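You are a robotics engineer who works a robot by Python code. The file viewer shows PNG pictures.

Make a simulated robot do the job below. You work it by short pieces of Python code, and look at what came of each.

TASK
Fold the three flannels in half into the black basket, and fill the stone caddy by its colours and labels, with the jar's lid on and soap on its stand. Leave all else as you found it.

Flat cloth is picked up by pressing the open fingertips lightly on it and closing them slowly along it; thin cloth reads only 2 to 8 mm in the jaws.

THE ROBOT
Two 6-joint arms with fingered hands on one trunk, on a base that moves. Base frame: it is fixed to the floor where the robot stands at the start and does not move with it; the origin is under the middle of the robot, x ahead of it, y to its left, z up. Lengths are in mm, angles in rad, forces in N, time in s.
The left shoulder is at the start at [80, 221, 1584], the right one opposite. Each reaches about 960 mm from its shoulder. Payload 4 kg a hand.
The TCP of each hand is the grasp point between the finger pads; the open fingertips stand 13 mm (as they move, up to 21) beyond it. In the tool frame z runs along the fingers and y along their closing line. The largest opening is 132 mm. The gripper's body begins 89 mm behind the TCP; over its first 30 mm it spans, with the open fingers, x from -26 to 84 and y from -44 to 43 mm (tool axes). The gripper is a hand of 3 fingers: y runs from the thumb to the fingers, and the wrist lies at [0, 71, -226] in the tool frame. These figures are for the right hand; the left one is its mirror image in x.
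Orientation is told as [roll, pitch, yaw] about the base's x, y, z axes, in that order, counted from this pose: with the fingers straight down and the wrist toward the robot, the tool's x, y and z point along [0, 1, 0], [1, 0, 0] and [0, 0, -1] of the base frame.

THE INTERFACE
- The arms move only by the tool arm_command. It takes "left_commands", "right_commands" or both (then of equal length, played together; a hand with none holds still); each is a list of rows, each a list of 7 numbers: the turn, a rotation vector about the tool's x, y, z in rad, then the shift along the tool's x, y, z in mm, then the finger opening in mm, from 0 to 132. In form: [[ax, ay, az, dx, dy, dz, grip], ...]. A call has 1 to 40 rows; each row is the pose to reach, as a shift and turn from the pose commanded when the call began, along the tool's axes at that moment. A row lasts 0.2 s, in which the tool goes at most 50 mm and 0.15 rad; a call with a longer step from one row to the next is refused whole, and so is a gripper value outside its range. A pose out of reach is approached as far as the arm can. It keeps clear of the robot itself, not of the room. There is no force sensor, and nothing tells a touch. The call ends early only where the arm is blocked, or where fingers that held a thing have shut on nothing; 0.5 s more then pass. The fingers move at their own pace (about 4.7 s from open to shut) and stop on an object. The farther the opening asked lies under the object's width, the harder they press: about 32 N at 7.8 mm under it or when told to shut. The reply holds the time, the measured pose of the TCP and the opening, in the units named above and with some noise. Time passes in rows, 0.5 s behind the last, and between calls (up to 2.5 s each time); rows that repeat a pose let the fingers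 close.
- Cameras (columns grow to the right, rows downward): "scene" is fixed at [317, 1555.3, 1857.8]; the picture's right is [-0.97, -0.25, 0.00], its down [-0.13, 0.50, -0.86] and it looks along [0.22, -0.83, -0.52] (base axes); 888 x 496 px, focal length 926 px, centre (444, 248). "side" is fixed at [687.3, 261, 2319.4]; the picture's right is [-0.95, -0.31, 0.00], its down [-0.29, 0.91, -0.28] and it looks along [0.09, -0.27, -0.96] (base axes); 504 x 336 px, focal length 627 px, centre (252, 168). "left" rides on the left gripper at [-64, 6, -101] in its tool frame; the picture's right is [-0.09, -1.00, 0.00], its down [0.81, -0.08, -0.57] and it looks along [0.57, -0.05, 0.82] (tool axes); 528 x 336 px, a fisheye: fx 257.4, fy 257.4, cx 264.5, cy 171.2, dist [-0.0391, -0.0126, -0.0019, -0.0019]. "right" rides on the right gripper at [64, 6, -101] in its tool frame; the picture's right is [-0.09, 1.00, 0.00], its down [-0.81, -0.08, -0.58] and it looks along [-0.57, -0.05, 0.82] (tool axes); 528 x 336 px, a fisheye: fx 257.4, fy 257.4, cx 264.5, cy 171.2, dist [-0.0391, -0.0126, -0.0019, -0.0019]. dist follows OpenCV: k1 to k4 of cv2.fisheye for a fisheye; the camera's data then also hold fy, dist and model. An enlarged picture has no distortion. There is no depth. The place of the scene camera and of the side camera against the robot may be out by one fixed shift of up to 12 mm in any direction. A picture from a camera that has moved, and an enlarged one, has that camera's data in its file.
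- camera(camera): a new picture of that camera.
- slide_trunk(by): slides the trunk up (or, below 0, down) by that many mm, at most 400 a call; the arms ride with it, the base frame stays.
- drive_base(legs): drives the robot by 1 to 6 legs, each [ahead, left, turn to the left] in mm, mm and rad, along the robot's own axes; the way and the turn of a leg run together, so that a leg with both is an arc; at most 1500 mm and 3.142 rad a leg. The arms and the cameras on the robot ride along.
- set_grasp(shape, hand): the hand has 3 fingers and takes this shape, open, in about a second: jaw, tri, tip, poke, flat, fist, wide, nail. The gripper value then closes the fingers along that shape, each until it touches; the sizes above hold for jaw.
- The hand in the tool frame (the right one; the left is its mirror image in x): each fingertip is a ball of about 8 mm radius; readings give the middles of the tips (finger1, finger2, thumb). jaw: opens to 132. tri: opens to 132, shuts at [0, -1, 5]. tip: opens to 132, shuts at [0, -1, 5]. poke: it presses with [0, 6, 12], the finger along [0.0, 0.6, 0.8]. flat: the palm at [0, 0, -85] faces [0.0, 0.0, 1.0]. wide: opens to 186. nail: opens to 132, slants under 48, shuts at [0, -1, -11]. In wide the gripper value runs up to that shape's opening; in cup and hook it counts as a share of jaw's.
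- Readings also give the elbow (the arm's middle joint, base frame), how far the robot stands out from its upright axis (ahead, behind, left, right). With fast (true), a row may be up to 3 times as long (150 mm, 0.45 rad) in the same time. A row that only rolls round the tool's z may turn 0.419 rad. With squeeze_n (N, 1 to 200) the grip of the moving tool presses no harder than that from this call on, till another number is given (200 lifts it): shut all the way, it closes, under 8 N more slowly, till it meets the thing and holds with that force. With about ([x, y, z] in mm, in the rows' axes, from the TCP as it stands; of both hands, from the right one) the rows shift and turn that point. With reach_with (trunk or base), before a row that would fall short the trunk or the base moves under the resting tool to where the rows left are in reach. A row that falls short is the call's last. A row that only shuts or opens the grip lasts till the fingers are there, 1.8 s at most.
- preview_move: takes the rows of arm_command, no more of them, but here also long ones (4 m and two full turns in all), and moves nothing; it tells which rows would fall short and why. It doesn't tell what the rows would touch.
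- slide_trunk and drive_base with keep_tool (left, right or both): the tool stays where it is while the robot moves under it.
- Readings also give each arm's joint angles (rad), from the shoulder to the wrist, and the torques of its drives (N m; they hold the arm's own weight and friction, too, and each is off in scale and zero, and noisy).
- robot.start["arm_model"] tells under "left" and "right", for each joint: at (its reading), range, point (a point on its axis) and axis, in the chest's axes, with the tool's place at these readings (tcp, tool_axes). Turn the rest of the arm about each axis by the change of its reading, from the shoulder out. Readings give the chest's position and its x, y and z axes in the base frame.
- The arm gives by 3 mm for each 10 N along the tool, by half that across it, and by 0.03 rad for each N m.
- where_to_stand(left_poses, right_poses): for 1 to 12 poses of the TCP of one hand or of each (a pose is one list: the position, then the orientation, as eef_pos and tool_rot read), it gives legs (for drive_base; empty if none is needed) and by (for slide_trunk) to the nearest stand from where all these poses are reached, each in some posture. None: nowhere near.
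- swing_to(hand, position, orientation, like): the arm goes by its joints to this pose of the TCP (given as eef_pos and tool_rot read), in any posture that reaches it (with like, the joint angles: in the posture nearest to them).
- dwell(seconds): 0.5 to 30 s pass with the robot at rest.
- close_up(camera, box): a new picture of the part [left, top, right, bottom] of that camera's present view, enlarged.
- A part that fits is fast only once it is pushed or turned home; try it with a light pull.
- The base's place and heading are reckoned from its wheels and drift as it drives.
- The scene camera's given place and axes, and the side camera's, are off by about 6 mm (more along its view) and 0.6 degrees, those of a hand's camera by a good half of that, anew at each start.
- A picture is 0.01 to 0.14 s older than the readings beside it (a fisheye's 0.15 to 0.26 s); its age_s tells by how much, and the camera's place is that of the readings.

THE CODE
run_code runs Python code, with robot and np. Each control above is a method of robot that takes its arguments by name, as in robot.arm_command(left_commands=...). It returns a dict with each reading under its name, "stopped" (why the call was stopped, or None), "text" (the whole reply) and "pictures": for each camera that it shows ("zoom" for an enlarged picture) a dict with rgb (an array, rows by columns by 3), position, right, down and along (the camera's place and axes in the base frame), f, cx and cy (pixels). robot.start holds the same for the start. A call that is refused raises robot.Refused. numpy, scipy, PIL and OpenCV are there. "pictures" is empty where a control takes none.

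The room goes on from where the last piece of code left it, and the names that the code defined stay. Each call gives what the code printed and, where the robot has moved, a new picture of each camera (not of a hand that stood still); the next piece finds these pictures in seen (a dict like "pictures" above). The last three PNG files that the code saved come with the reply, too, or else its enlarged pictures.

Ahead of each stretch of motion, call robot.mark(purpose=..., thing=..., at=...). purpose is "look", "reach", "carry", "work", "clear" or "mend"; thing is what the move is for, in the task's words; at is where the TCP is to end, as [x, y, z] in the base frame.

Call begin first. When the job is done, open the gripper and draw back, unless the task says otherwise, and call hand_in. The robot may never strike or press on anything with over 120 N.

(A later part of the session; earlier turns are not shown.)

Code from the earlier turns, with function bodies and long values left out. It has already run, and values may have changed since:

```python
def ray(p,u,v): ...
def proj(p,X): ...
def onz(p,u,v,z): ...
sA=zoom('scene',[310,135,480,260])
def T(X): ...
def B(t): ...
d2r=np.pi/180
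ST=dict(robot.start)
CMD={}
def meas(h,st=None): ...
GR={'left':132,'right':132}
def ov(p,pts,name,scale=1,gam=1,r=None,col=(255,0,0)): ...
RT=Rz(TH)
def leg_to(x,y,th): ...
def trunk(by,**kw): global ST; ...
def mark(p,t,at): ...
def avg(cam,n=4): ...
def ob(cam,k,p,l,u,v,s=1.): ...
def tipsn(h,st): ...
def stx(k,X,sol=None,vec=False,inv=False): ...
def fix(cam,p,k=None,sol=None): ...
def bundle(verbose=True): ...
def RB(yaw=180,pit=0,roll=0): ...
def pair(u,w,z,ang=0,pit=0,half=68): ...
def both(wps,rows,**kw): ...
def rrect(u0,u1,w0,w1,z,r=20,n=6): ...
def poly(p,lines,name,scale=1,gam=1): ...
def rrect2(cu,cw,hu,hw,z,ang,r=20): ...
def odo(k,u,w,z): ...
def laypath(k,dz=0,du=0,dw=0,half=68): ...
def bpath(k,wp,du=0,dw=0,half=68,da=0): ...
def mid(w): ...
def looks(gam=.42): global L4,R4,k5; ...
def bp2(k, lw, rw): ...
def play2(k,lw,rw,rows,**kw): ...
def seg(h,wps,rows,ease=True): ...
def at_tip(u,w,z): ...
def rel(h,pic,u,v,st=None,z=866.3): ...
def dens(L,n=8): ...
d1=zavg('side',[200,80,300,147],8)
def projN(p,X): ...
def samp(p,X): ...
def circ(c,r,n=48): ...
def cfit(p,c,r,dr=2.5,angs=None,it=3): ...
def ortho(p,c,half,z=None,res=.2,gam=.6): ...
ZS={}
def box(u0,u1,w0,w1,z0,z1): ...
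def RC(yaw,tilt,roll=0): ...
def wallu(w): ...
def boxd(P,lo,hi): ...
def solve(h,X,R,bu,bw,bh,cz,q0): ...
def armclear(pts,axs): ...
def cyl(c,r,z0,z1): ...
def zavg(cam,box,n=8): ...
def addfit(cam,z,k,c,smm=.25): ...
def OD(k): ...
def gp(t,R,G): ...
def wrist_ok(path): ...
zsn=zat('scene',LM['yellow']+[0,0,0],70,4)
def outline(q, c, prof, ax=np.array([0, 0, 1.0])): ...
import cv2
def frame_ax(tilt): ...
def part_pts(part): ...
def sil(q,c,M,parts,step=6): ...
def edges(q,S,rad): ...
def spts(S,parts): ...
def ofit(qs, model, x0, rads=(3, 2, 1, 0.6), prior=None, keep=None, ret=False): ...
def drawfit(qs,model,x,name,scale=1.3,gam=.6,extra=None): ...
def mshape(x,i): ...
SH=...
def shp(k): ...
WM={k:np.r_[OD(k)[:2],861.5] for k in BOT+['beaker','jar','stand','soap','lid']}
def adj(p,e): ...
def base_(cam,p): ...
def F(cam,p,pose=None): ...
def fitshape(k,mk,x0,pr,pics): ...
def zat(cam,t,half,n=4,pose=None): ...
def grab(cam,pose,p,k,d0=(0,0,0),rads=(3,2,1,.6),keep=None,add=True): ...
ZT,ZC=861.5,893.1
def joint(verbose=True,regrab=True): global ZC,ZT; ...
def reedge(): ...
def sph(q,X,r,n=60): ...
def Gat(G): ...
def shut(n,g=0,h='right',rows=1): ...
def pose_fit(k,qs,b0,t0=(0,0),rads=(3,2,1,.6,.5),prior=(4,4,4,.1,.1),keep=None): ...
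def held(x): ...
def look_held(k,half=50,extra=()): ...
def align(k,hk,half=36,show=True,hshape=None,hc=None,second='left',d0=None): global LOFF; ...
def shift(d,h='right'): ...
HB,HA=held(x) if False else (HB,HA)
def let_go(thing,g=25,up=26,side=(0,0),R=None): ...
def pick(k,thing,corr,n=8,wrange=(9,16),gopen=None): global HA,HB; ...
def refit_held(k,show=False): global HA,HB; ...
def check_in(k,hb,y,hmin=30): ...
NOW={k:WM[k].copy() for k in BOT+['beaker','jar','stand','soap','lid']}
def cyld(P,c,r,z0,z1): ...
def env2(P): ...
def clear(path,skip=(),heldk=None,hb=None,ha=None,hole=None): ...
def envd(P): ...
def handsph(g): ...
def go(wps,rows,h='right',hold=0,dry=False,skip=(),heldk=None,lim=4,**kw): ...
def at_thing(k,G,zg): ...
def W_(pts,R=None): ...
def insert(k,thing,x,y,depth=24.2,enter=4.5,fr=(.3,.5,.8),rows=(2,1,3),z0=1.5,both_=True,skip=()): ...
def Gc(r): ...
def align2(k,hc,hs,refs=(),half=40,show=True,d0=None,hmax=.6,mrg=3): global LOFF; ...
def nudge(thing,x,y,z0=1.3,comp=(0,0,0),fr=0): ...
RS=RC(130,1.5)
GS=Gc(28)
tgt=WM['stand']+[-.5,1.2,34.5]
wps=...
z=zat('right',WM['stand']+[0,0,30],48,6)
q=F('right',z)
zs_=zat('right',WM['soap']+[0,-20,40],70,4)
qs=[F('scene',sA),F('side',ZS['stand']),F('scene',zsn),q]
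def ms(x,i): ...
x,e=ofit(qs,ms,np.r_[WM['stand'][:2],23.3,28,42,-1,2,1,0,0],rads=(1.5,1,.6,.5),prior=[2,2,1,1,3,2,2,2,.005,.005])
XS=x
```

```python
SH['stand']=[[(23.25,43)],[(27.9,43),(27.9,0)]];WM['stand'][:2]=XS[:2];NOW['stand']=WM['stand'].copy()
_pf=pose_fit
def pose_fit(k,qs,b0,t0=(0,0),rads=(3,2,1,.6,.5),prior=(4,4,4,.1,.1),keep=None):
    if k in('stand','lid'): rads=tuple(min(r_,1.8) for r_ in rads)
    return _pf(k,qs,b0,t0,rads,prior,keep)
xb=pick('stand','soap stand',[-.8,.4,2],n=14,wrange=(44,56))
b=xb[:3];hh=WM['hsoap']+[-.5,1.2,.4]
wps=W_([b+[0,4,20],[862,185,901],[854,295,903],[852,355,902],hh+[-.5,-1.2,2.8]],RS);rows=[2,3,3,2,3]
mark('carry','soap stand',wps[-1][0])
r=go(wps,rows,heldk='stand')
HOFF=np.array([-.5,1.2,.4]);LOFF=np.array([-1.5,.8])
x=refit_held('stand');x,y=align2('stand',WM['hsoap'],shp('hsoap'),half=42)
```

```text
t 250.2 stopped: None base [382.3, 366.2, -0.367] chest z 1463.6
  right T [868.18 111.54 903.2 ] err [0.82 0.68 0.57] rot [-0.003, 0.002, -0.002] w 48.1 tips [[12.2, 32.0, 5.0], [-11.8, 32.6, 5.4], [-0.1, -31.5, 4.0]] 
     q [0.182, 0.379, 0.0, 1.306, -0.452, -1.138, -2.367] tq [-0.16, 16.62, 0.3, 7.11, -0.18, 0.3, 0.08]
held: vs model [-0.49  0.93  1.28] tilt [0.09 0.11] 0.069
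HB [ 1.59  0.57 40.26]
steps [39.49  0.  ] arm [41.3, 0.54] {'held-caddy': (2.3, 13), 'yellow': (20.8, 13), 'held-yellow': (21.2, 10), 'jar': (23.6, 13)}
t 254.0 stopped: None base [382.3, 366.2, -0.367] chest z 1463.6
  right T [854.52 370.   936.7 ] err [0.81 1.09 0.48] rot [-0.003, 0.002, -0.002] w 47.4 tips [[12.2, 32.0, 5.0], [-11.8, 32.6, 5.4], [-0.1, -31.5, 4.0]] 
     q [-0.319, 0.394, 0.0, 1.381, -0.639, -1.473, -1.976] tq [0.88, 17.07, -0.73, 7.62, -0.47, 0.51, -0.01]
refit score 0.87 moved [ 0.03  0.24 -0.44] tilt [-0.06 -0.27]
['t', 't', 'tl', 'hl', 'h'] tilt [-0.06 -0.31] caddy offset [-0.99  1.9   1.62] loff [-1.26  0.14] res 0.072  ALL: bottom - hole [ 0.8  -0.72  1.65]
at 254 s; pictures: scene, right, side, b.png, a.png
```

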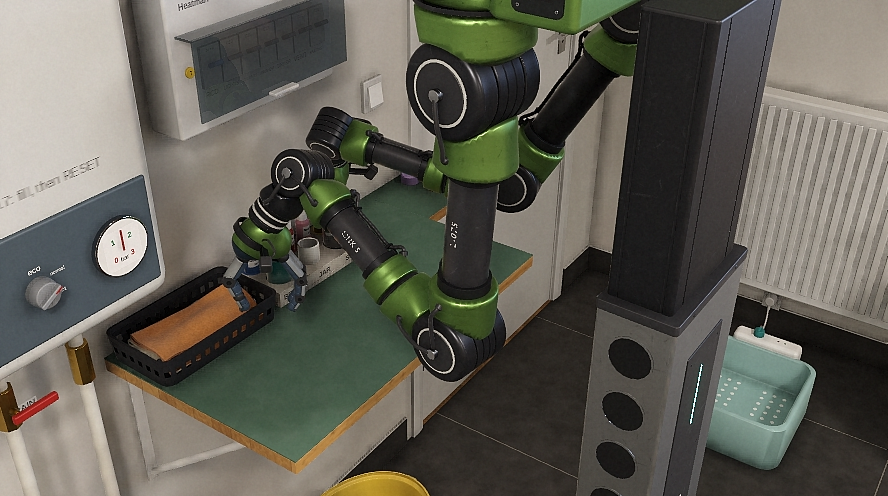

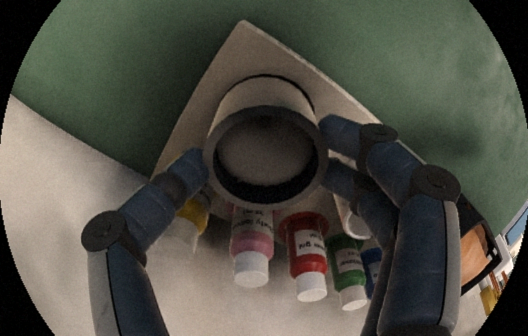

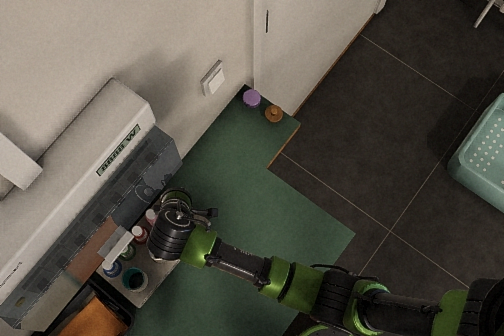

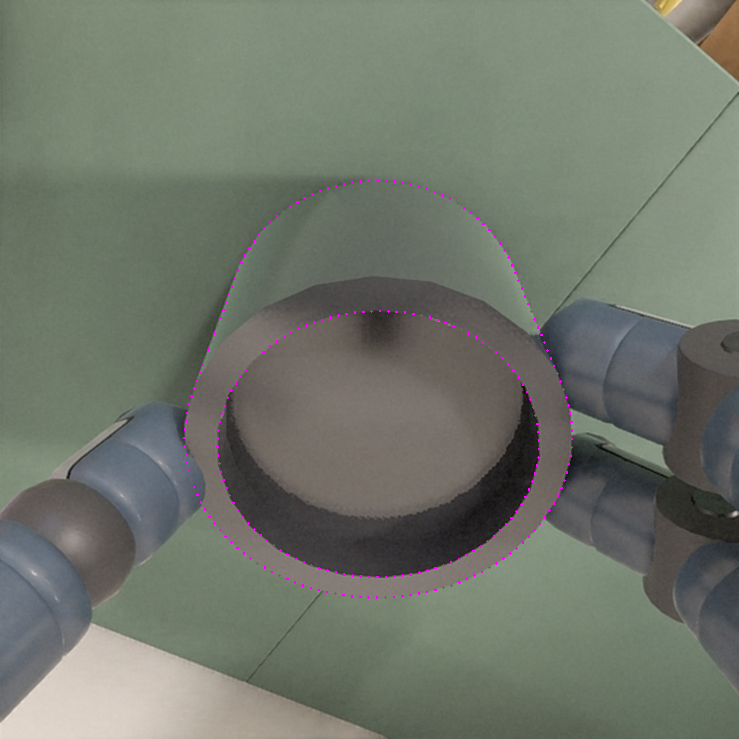

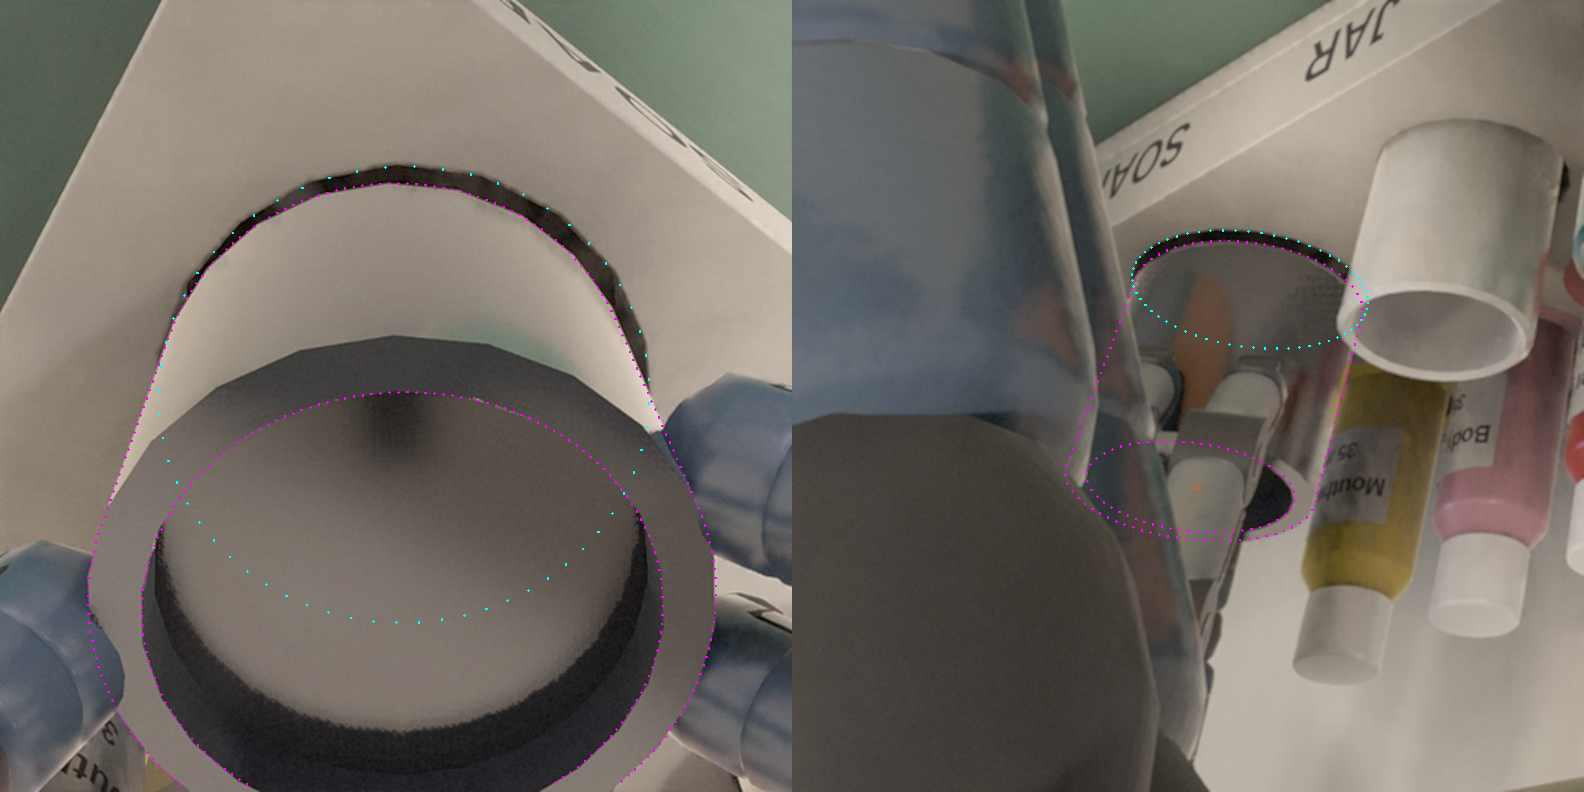

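```python
hb,wp_=insert('stand','soap stand',x,y+[0,.1,0],fr=(0,0,0),rows=(1,1,3),z0=1.1,enter=4,depth=23.6)
z=zat('right',y+[0,0,15],50);ov(z,[],'a.png',1.6,.6)
```

```text
steps [5.1 0. ] arm [45.8, 0.54] {'yellow': (20.1, 2), 'jar': (20.5, 2), 'caddy': (23.8, 2)}
t 254.9 stopped: None base [382.3, 366.2, -0.367] chest z 1463.6
  right T [853.71 370.44 931.5 ] err [0.8  0.71 0.92] rot [-0.003, 0.002, -0.002] w 47.4 tips [[12.2, 32.0, 5.0], [-11.8, 32.6, 5.4], [-0.1, -31.5, 4.0]] 
     q [-0.321, 0.391, 0.0, 1.368, -0.639, -1.463, -1.967] tq [0.12, 17.32, -0.59, 7.25, -0.52, 0.51, 0.0]
entered: bottom - hole [-0.02 -0.38 -3.55] lag [-0.02 -0.38  0.45]
slip in hand [-0.2  0.   0. ]
steps [9.44 0.  ] arm [52.7, 0.57] {'caddy': (4.2, 3), 'yellow': (16.1, 3), 'jar': (18.3, 2)}
t 256.0 stopped: None base [382.3, 366.2, -0.367] chest z 1463.6
  right T [853.56 370.27 911.6 ] err [0.64 0.54 0.62] rot [-0.003, 0.002, -0.002] w 47.4 tips [[12.2, 32.0, 5.0], [-11.8, 32.6, 5.4], [-0.1, -31.5, 4.0]] 
     q [-0.321, 0.387, 0.0, 1.316, -0.644, -1.417, -1.932] tq [-0.38, 17.39, -0.6, 6.64, -0.41, 0.37, 0.01]
down: bottom - hole [ -0.17  -0.55 -23.45] lag [-0.17 -0.55  0.15]
at 256 s; pictures: scene, right, side, b.png, a.png
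```

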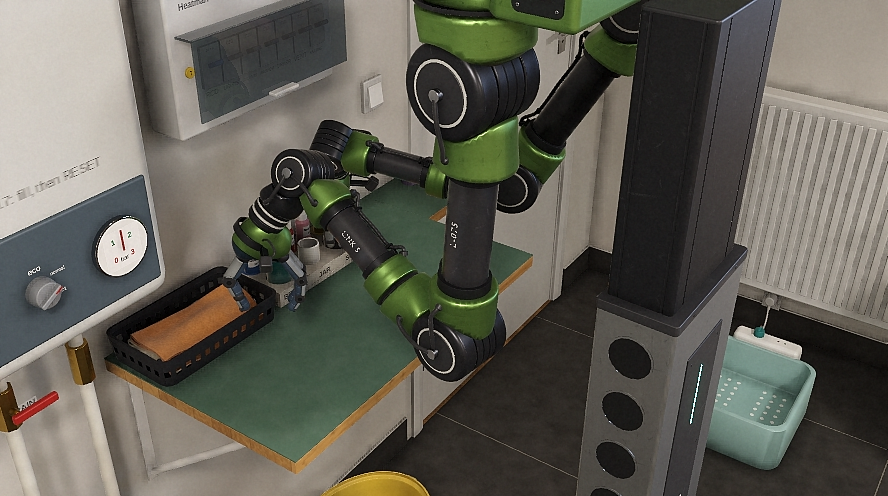

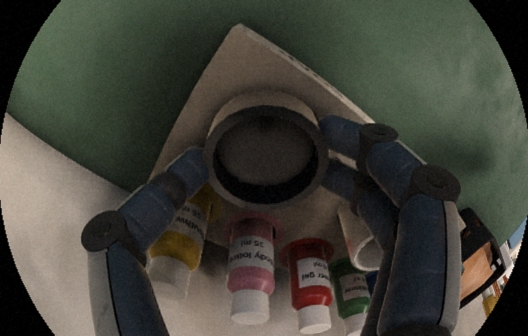

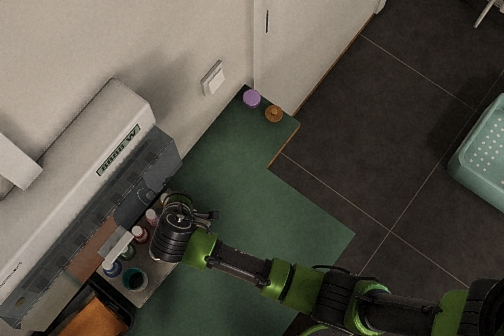

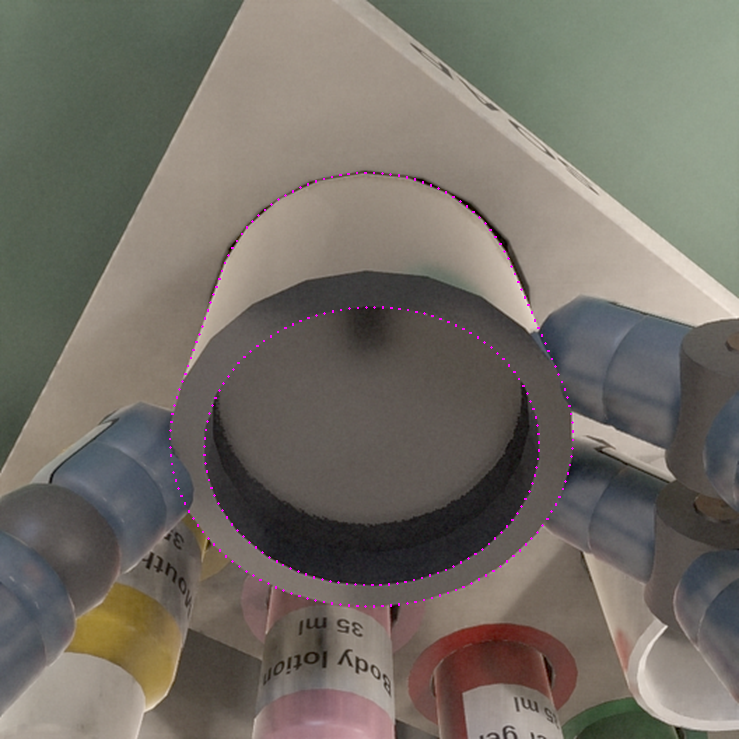

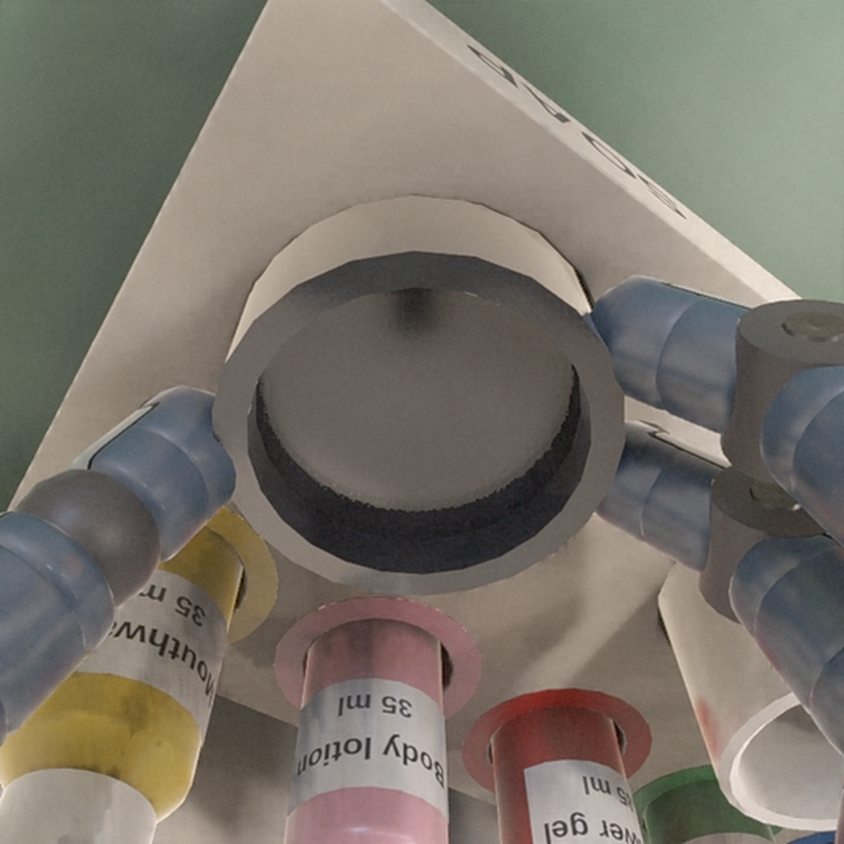

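```python
def vline(a,b):
    (p1,d1_),(p2,d2_)=ray(*a),ray(*b);t=np.linalg.solve(np.c_[d1_[:2],-d2_[:2]],(p2-p1)[:2]);return T(p1+t[0]*d1_)[:2]
za=zat('side',np.array([960,-20,900.]),70,5);qd=F('side',za);ov(qd,[],'a.png',2,.8)
qs_=F('scene',zsn)
print('A',vline((F('scene',sA),747/1.5,100/1.5),(F('side',d1),617/2.4,60/2.4)),'B',vline((F('scene',sA),772/1.5,100/1.5),(F('side',d1),648/2.4,60/2.4)))
print('shelf corner at wall',T(onz(F('side',d1),542/2.4,44/2.4,ZT)),'front corner',T(onz(F('side',d1),1208/2.4,514/2.4,ZT)))
print('wall at w=20 odom',odo(7,wallu(20),20,0))
```

```text
A [978.83 -27.57] B [864.51 103.08]
shelf corner at wall [978.81  -2.97 861.63] front corner [806.68  -8.76 861.63]
wall at w=20 odom [976.37  21.6    0.  ]
at 256 s; pictures: a.png
```

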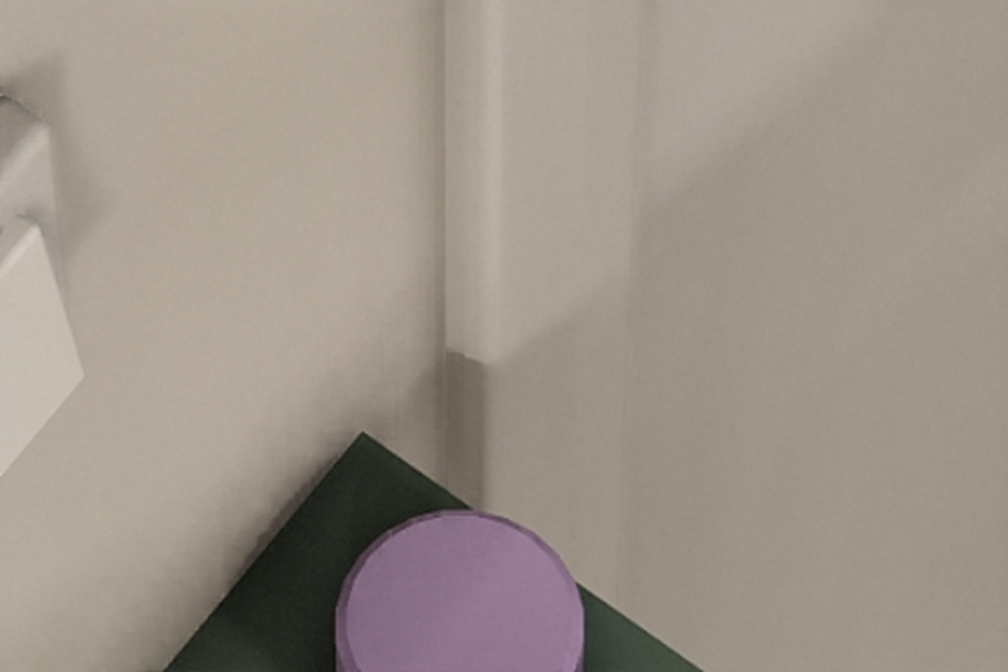

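```python
def at_u(a,u): p,d=ray(*a);p,d=T(p),T(d);return p+d*(u-p[0])/d[0]
def at_w(a,w): p,d=ray(*a);p,d=T(p),T(d);return p+d*(w-p[1])/d[1]
A=at_u((qd,445/2,300/2),978.8);A2=at_u((F('scene',sA),747/1.5,100/1.5),978.8);print(A,A2)
print(at_w((qd,500/2,300/2),A[1]),at_w((F('scene',sA),772/1.5,100/1.5),A2[1]))
_env2=env2
def env2(P):
    D=_env2(P);D['frame']=boxd(P,[961,-100,0],[990,-24,2100]);D['ext']=boxd(P,[804,-9,820],[980,135,862.3]);return D
NOW['stand']=WM['hsoap']-[0,0,23.4]
sv=(CMD['right'],GR['right'])
GO=Gc(22)
for yaw,tl in[(90,6),(90,10),(95,8),(100,6),(100,9),(105,8),(105,12)]:
    R=RC(yaw,tl);out=[]
    for t,g in((WM['soap']+[0,1,15.5],50),(WM['soap']+[-6,1,35],50),(WM['hsoap']+[0,0,19.6-8+15.5],46),(WM['hsoap']+[0,0,40],40)):
        CMD['right']=(gp(t,R,GO),R);GR['right']=g;pa=[(CMD['right'][0],R,g)]
        out.append(([float(v) for v in wrist_ok(pa)],{k:v[0] for k,v in clear(pa,('soap','stand')).items() if v[0]<16 and k not in('ext','caddy')}))
    print(yaw,tl,out)
CMD['right'],GR['right']=sv
```

```text
[978.8  -26.43 878.29] [978.8  -27.54 907.34]
[966.22 -26.43 895.6 ] [966.12 -27.54 911.03]
unreached [936.29  20.72 881.61] 2.5607330228381713
90 6 [([3.9, 0.18], {'switch': 13.5, 'wall': 14.4, 'frame': 14.8}), ([7.9, 0.53], {}), ([37.6, 0.22], {'jar': 8.4}), ([26.8, 0.2], {})]
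90 10 [([15.3, 0.49], {'wall': 15.6}), ([22.1, 0.69], {}), ([48.2, 0.25], {'jar': 8.4}), ([38.5, 0.22], {'jar': 15.9})]
95 8 [([13.3, 0.45], {'frame': 12.6}), ([20.5, 0.67], {}), ([46.0, 0.29], {'jar': 6.3}), ([36.3, 0.26], {})]
100 6 [([11.2, 0.41], {'frame': 6.0}), ([18.8, 0.65], {'frame': 12.0}), ([44.0, 0.32], {'jar': 4.7}), ([34.2, 0.29], {'jar': 15.3})]
100 9 [([22.2, 0.57], {'frame': 8.3}), ([29.3, 0.74], {'frame': 14.3}), ([52.6, 0.35], {'jar': 5.1}), ([43.6, 0.32], {'jar': 15.8})]
105 8 [([23.5, 0.57], {'frame': 2.1}), ([30.8, 0.75], {'frame': 8.1}), ([53.2, 0.39], {'jar': 4.4}), ([44.3, 0.36], {'jar': 15.2})]
105 12 [([38.1, 0.7], {'frame': 5.1}), ([44.8, 0.84], {'frame': 11.1}), ([66.1, 0.43], {'jar': 5.1}), ([58.0, 0.4], {})]
at 256 s; pictures: none, as the robot has not moved
```

```python
let_go('soap stand',g=62,side=(-2,-3),up=27)
RO=RC(97,8.5);tgt=WM['soap']+[-1,1.2,15.8]
mark('reach','soap',gp(tgt,RO,GO))
wps=[(gp([856,300,938],RC(124,3),GO),RC(124,3),58),(gp([905,80,920],RC(100,8),GO),RC(100,8),53),(gp(tgt+[-5,4,21],RO,GO),RO,52),(gp(tgt+[-.5,0,9],RO,GO),RO,52),(gp(tgt,RO,GO),RO,52)]
go(wps,[3,6,3,1,2],skip=('soap',),dry=True)
r=go(wps,[3,6,3,1,2],skip=('soap',))
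d=at_thing('soap',GO,15.5)
```

```text
steps [43.09  0.09] arm [18.2, 0.52] {'ext': (4.9, 15), 'frame': (12.0, 15), 'stand': (14.2, 1), 'jar': (18.6, 0), 'yellow': (19.3, 0), 'wall': (22.3, 15), 'switch': (24.6, 13)}
steps [43.09  0.09] arm [18.2, 0.52] {'ext': (4.9, 15), 'frame': (12.0, 15), 'stand': (14.2, 1), 'jar': (18.6, 0), 'yellow': (19.3, 0), 'wall': (22.3, 15), 'switch': (24.6, 13)}
t 261.7 stopped: None base [382.3, 366.2, -0.367] chest z 1463.6
  right T [937.11  20.23 882.5 ] err [ 1.89 -0.61  0.62] rot [-0.004, 0.002, 0.002] w 52.6 tips [[12.0, 33.9, 4.6], [-10.8, 33.8, 5.9], [-1.2, -35.8, 3.8]] 
     q [0.281, 0.749, 0.0, 0.614, -0.689, -1.038, -1.663] tq [0.35, 21.51, 0.07, 6.66, -0.35, 0.2, -0.05]
thing vs model [-0.79  1.27  1.23] tilt [ 0.34 -1.96] res 0.045 | grasp point - target [ 2.2  -0.61 -0.3 ] HB [ 3.78  1.97 19.29]
at 262 s; pictures: scene, right, side, a.png
```

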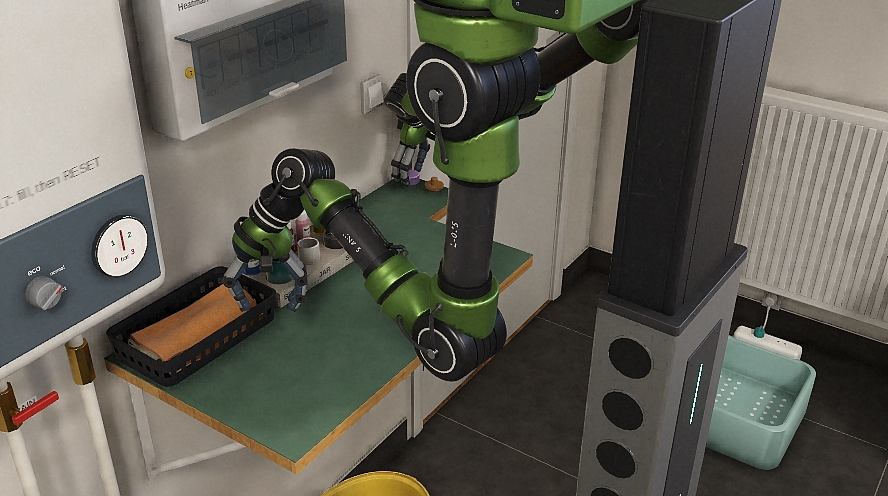

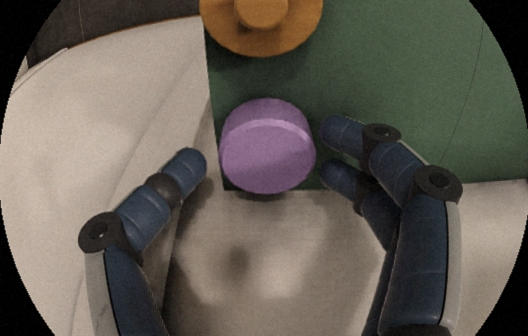

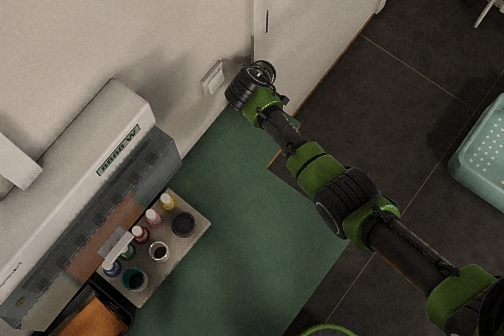

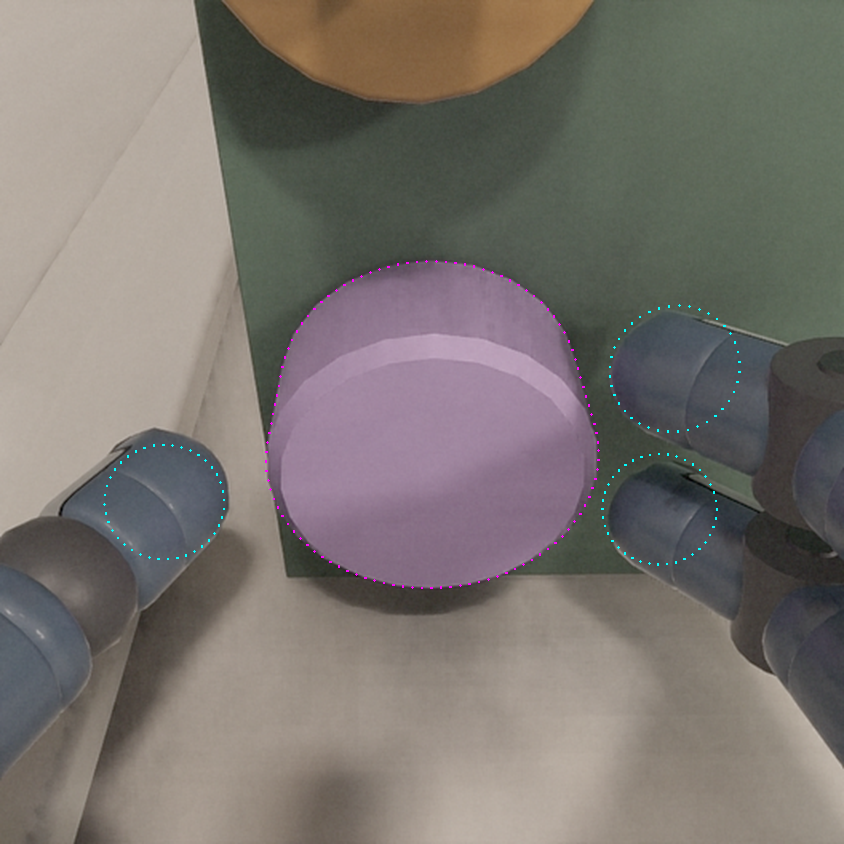

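```python
z=zat('right',WM['soap']+[0,0,12],34,6);q=F('right',z)
qs=[F('scene',sA),F('side',ZS['soap']),F('scene',zsn),q]
def mo(x,i):
    c=np.r_[x[:2],ZT]+(x[7:10] if i==3 else 0)
    return B(c),frame_ax([.003,.004]) if i==3 else RT,[[(x[2]-x[4],x[3])],[(x[2]-x[4],x[3]),(x[2],x[3]-x[5]),(x[2],x[6]),(x[2]-x[6],0)]]
x,e=ofit(qs,mo,np.r_[WM['soap'][:2],22,20,2,2,1,-1,1.2,1],rads=(1.2,1,.6,.5),prior=[2,2,.5,1,1,1,1,2,2,1.]);print(x.round(2),e)
drawfit([qs[2],q],lambda x,i:mo(x,i+2),x,'a.png',1.4)
SH['soap']=mo(x,0)[2];XO=x
print('grasp point - target',Gat(GO)-np.r_[x[:2],ZT]-x[7:10]-[0,0,15.3])
```

```text
[936.75  20.73  21.97  20.66   2.08   2.27   0.76  -0.96   1.22   1.39] 0.06199176651287659
grasp point - target [ 1.85 -0.66 -0.28]
at 262 s; pictures: a.png
```

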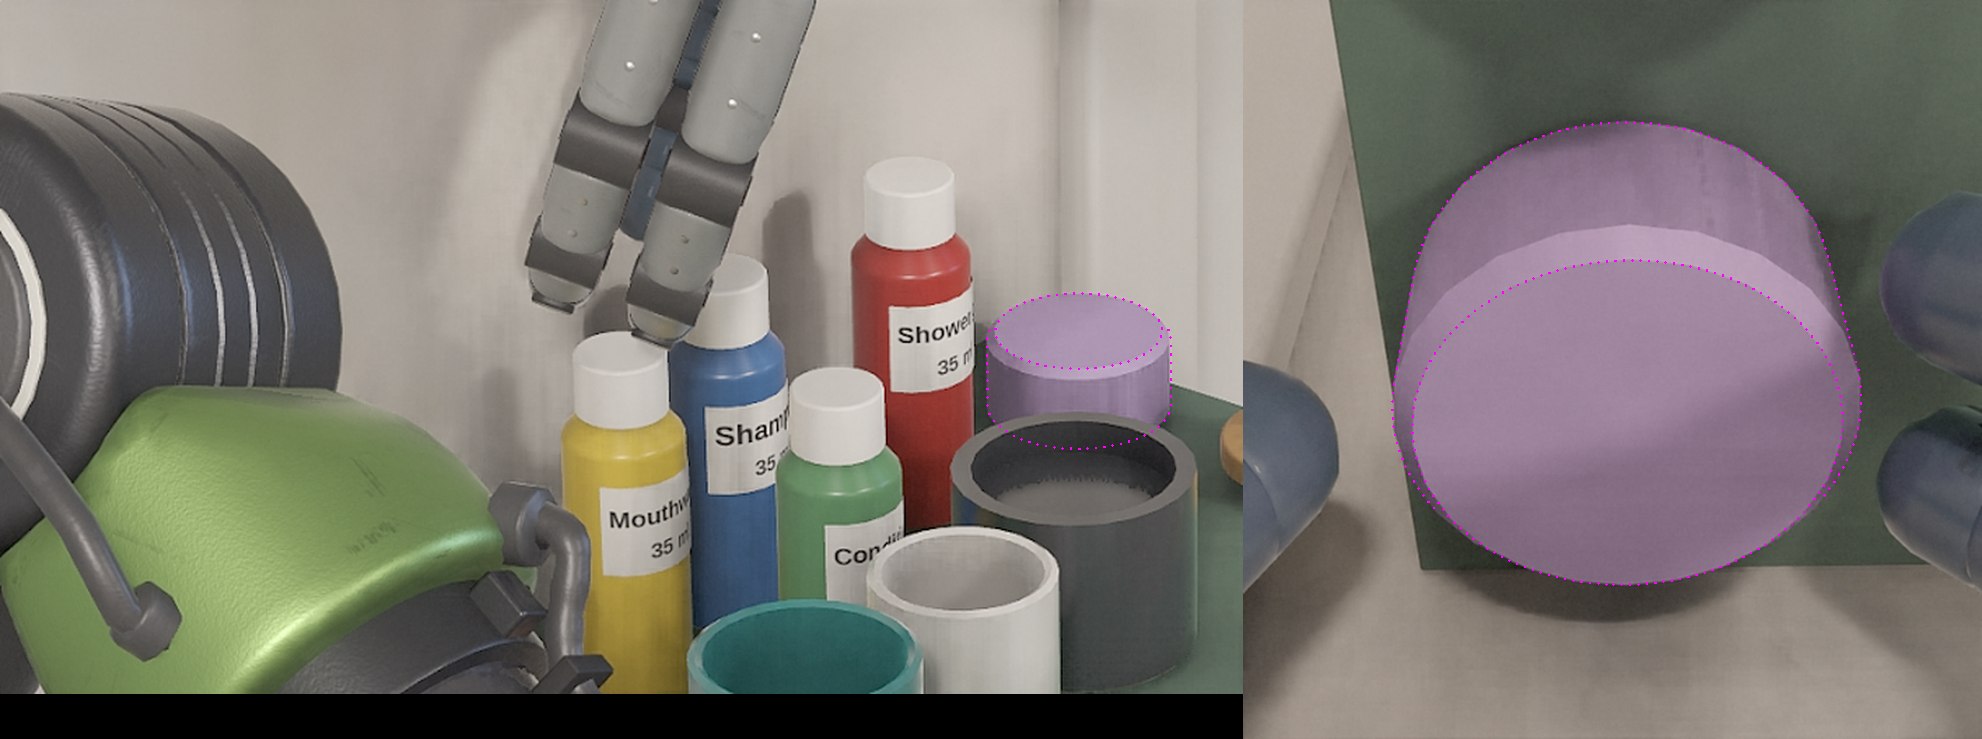

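```python
_pf2=_pf
def pose_fit(k,qs,b0,t0=(0,0),rads=(3,2,1,.6,.5),prior=(4,4,4,.1,.1),keep=None):
    if k in('stand','lid','soap'): rads=tuple(min(r_,1.5) for r_ in rads)
    return _pf2(k,qs,b0,t0,rads,prior,keep)
xb=pick('soap','soap',[-1.2,.5,0],n=8,wrange=(33,44))
b=xb[:3];ts=WM['hsoap']+[-1,1.6,1.3-23.5+43];print('stand top',ts)
def RY(a): return RC(a,8.5)
wps=[(gp(p,RY(a),HB),RY(a),0) for p,a in[(b+[-4,2,16],97),([905,85,915],102),([862,280,924],120),([854,352,924],125),(ts+[-.5,-1.2,3],125)]];rows=[2,3,5,2,3]
mark('carry','soap',wps[-1][0])
r=go(wps,rows,heldk='soap',lim=1.5)
HOFF=np.zeros(3);LOFF=np.array([-1.3,.2])
x=refit_held('soap')
z=zat('right',ts,42,6);ov(z,[],'a.png',2,.55);z=zat('left',ts,42,6,pose=1);ov(z,[],'k5.png',1.6,.55)
```

```text
t 264.6 stopped: None base [382.3, 366.2, -0.367] chest z 1463.6
  right T [935.08  21.92 882.9 ] err [1.05 0.57 1.02] rot [-0.004, 0.002, 0.002] w 35.2 tips [[11.8, 24.6, 5.4], [-12.1, 25.3, 5.4], [0.5, -25.5, 4.1]] 
     q [0.279, 0.733, 0.0, 0.644, -0.684, -1.051, -1.672] tq [0.4, 21.61, -0.26, 6.93, -0.23, 0.27, -0.03]
held: vs model [0.64 2.47 1.18] tilt [ 4.92 -5.12] 0.054
HB [ 0.5   1.05 20.23]
Traceback (most recent call last):
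  File "code143", line 5, in <module>
    xb=pick('soap','soap',[-1.2,.5,0],n=8,wrange=(33,44))
  File "code107", line 9, in pick
    assert wrange[0]<r['right_gripper_width']<wrange[1] and np.abs(x[3:]).max()<3*d2r
           ^^^^^^^^^^^^^^^^^^^^^^^^^^^^^^^^^^^^^^^^^^^^^^^^^^^^^^^^^^^^^^^^^^^^^^^^^^
AssertionError
at 265 s; pictures: scene, right, side, b.png
```

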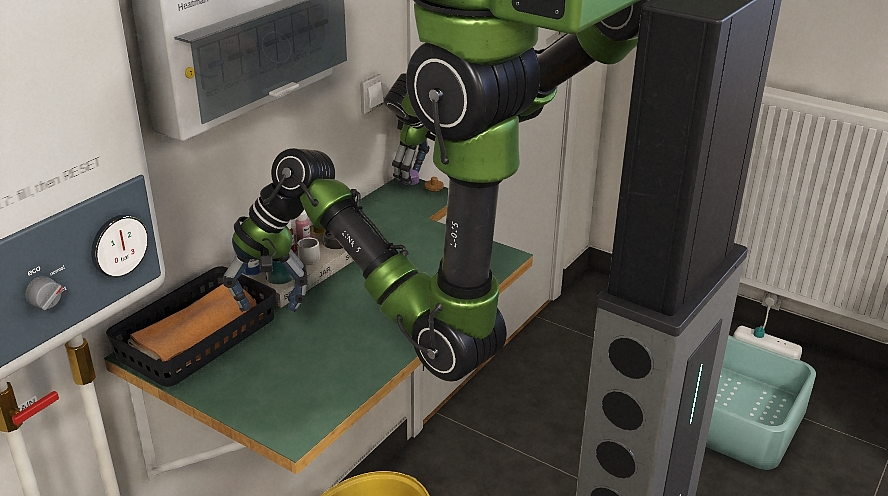

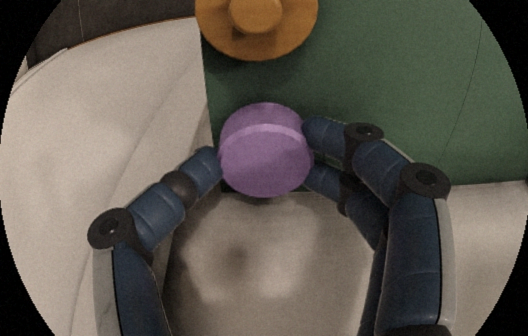

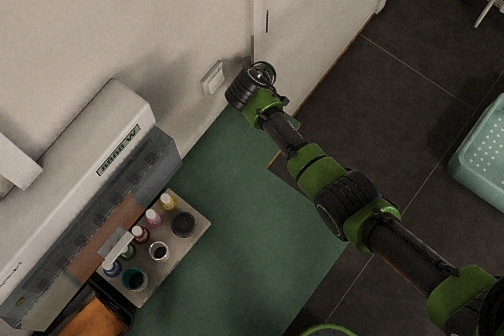

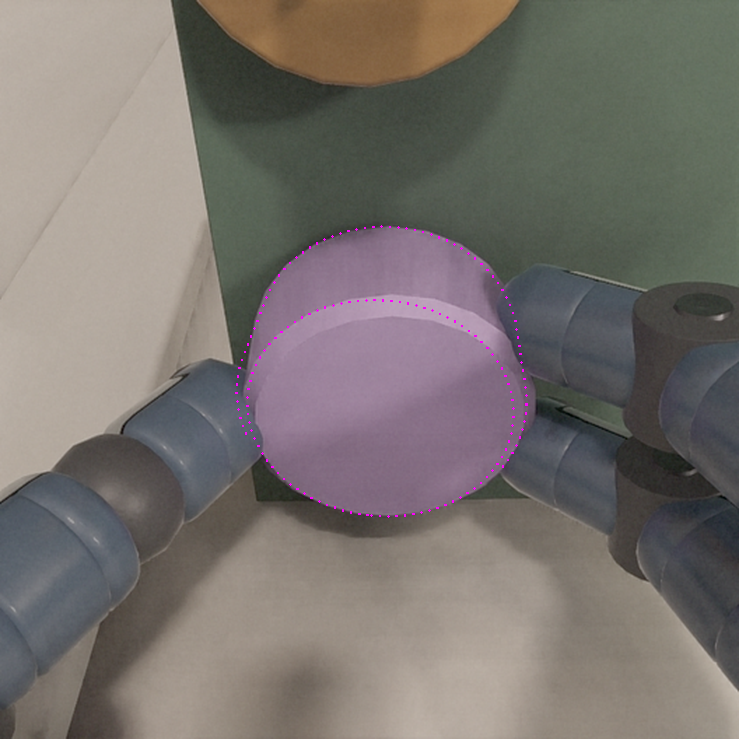

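```python
def score_fit(q,m,x):
    c,M,parts=m(x,0);sc=q['f']/np.linalg.norm(c-q['position']);S=sil(q,c,M,parts);ee,n,w=edges(q,S,max(2,.5*sc))
    return (w*(np.abs(((np.array([s[5] for s in S])-ee)*n).sum(1))/sc<.2)).mean()
def multi(k,b,t0,half=36,span=1.6,pt=.03):
    H=shp(k)[0][0][1];z=zat('right',b+[0,0,H*.6],half,6);q=F('right',z);res=[]
    for dx in(0,-span,span):
        for dy in(0,-span,span):
            m,x,e=pose_fit(k,[q],b+[dx,dy,0],t0,rads=(1,.7,.5,.4),prior=(3,3,2,pt,pt));res.append((score_fit(q,m,x),x))
    res.sort(key=lambda r:-r[0]);print([(round(s,2),(x[:3]-b).round(1).tolist(),(x[3:]/d2r).round(1).tolist()) for s,x in res[:3]])
    drawfit([q],m,res[0][1],'b.png',1.6);return res[0][1]
xb=multi('soap',WM['soap']+[-1,2.5,1.3],(0,0));HB,HA=held(xb);print(HB)
```

```text
[(np.float64(0.83), [-0.3, -0.4, 1.4], [-0.4, 0.7]), (np.float64(0.83), [-0.3, -0.4, 1.4], [-0.4, 0.7]), (np.float64(0.51), [0.7, -0.7, 0.5], [-1.0, 0.1])]
[ 2.21  0.92 18.4 ]
at 265 s; pictures: b.png
```

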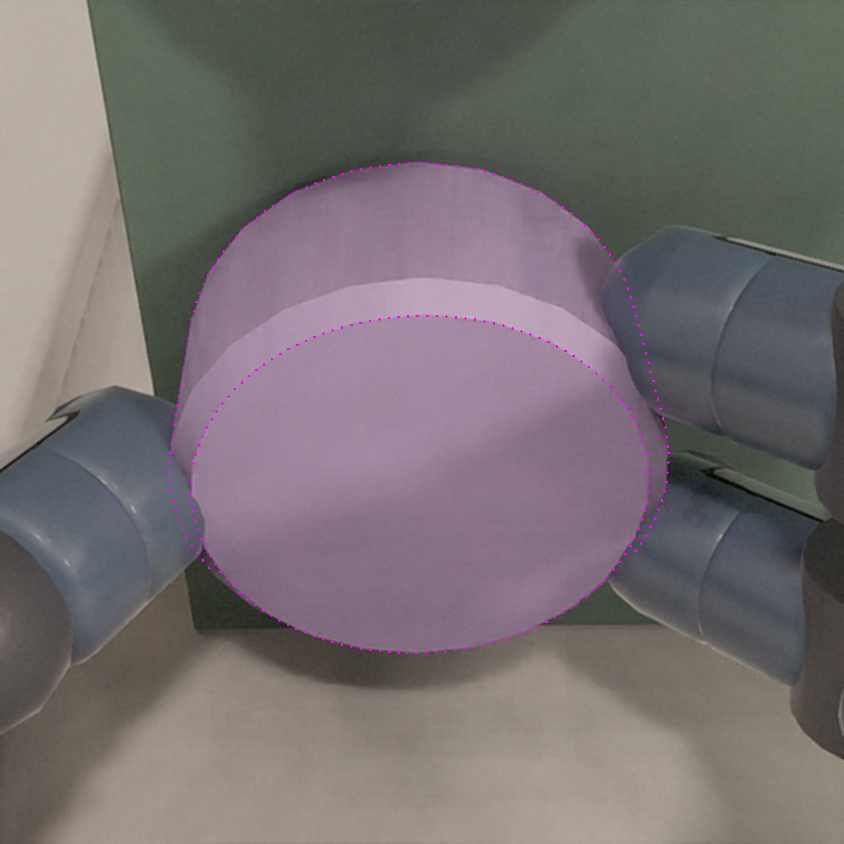

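```python
b=xb[:3];ts=WM['hsoap']+[-1,1.6,1.3-23.5+43];print('stand top',ts)
def RY(a): return RC(a,8.5)
wps=[(gp(p,RY(a),HB),RY(a),0) for p,a in[(b+[-4,2,16],97),([905,85,915],102),([862,280,924],120),([854,352,924],125),(ts+[-.5,-1.2,3],125)]];rows=[2,3,5,2,3]
mark('carry','soap',wps[-1][0])
r=go(wps,rows,heldk='soap',lim=1.5)
p,R=meas('right');a=RT.T@R@HA
x=multi('soap',T(p+R@HB),(-a[1],a[0]),half=42,span=1);HB,HA=held(x)
z=zat('left',ts,42,6,pose=1);ov(z,[],'k5.png',1.6,.55)
```

```text
stand top [852.93 370.6  913.53]
steps [43.86  0.07] arm [20.0, 0.56] {'held-stand': (3.9, 15), 'ext': (4.9, 0), 'stand': (8.0, 15), 'frame': (15.3, 0), 'held-lid': (19.9, 2), 'wall': (21.8, 0), 'held-caddy': (22.8, 15), 'lid': (24.3, 0), 'jar': (24.5, 15)}
t 268.8 stopped: None base [382.3, 366.2, -0.367] chest z 1463.6
  right T [853.11 368.38 935.5 ] err [0.58 0.05 0.44] rot [-0.005, 0.0, 0.003] w 34.9 tips [[11.8, 24.6, 5.4], [-12.1, 25.3, 5.4], [0.5, -25.5, 4.1]] 
     q [-0.307, 0.328, 0.0, 1.466, -0.627, -1.44, -1.857] tq [0.67, 15.41, -0.05, 7.54, -0.37, 0.47, -0.09]
[(np.float64(0.82), [0.1, -0.2, -0.1], [-0.7, 0.5]), (np.float64(0.82), [0.1, -0.2, -0.1], [-0.7, 0.5]), (np.float64(0.82), [0.1, -0.2, -0.1], [-0.7, 0.5])]
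at 269 s; pictures: scene, right, side, b.png, k5.png
```

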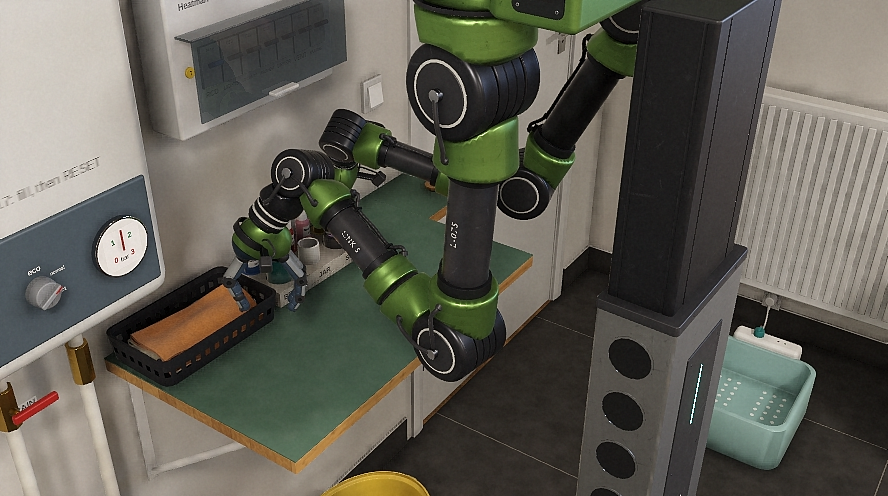

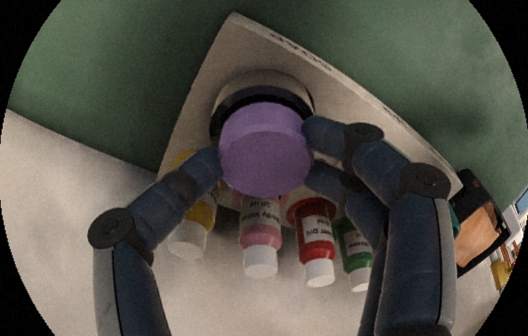

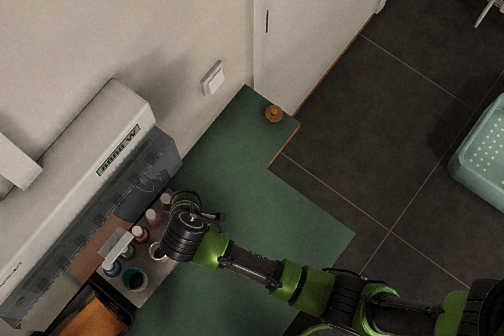

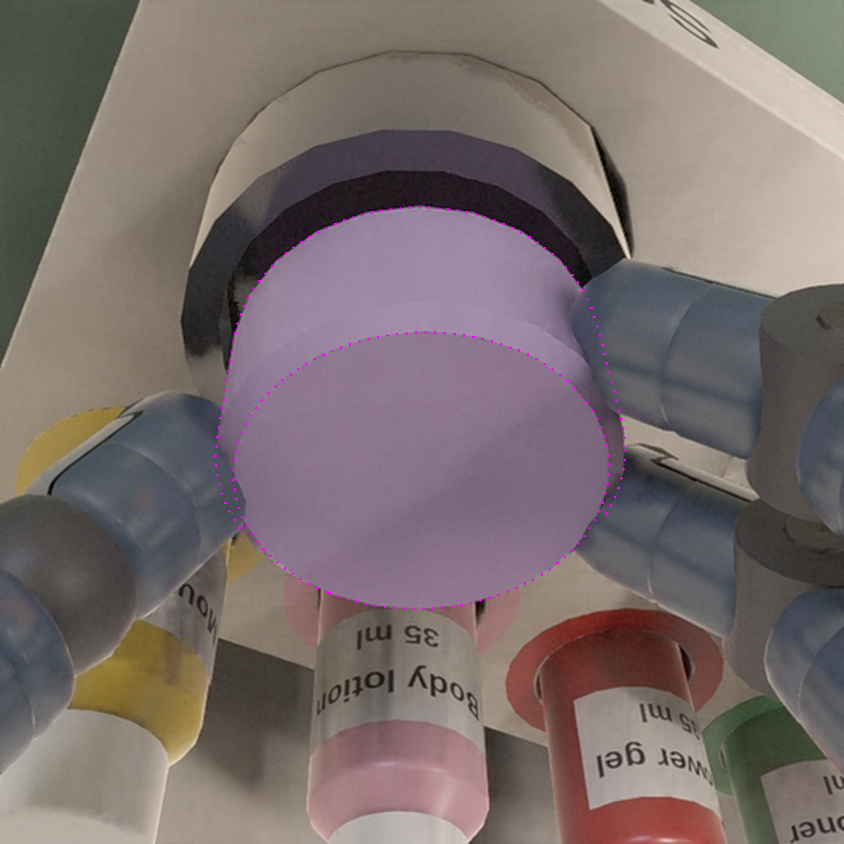

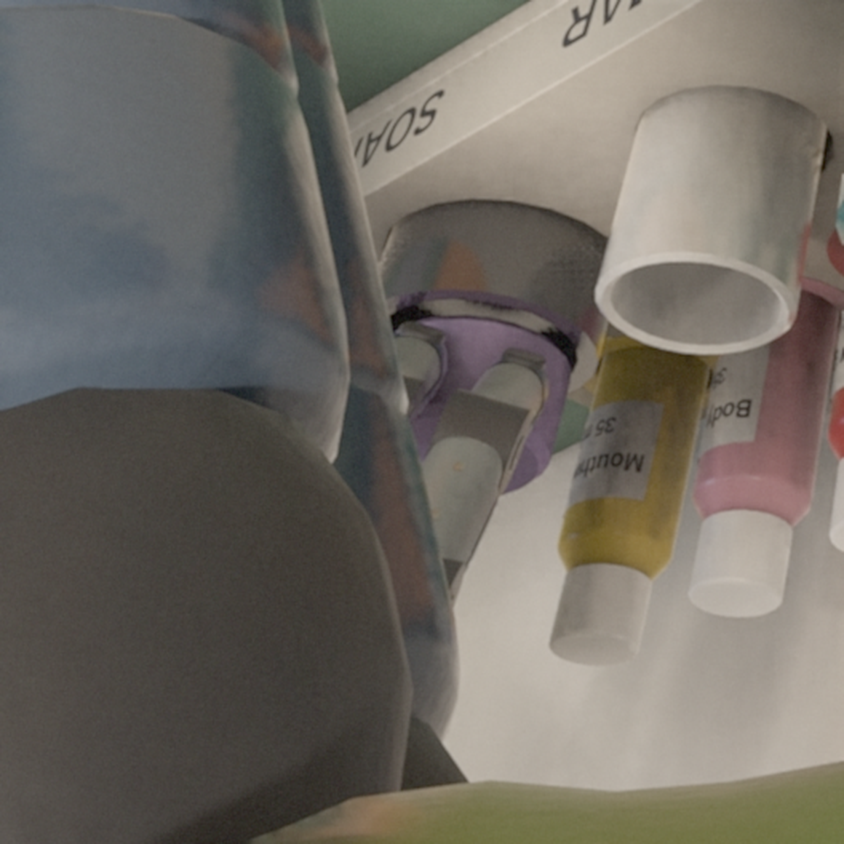

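```python
def rim_fit(k,x,top0,radii,half=42,zpr=1.,span=1.2):
    z=zat('right',top0,half,6);q=F('right',z)
    hull=[cv2.convexHull(projN(q,B(x[:3])+part_pts(pp)@frame_ax(x[3:5]).T).astype(np.float32)) for pp in shp(k)]
    p,R=meas('right');tips_=[(proj(q,p+R@t),9.5*q['f']/np.linalg.norm(p+R@t-q['position'])) for t in np.array(ST['right_fingertips'])]
    kp=lambda i,s,P: all(cv2.pointPolygonTest(h,(float(s[5][0]),float(s[5][1])),True)<-4 for h in hull) and all(np.linalg.norm(s[5]-c)>r_ for c,r_ in tips_) and s[5][1]<proj(q,B(top0))[1]+25
    m=lambda y,i:(B(y),RT,[[(radii[i],0)]]);res=[]
    for dx,dy in[(0,0),(span,0),(-span,0),(0,span),(0,-span)]:
        y,e=ofit([q]*len(radii),m,top0+[dx,dy,0],rads=(1.3,.8,.5,.4),prior=[3,3,zpr],keep=kp);res.append((e,y))
    print([(round(e,3),(y-top0).round(2).tolist()) for e,y in res]);y=np.median([r_[1] for r_ in res],0)
    drawfit([q],lambda x,i:(B(x[:3]),frame_ax(x[3:5]),shp(k)),x,'a.png',2,.55,extra=[[circ(B(y),r_,90) for r_ in radii]])
    print('bottom - rim',(x[:3]-y).round(2));return y
y=rim_fit('soap',x,ts+[-.5,-1.5,0],(23.25,27.9))
```

```text
[(np.float64(0.078), [0.7, -0.59, -0.76]), (np.float64(0.071), [0.7, -0.59, -0.75]), (np.float64(0.075), [0.7, -0.59, -0.74]), (np.float64(0.073), [3.32, 1.95, -8.47]), (np.float64(0.075), [0.69, -0.59, -0.74])]
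bottom - rim [0.03 0.68 4.07]
at 269 s; pictures: a.png
```

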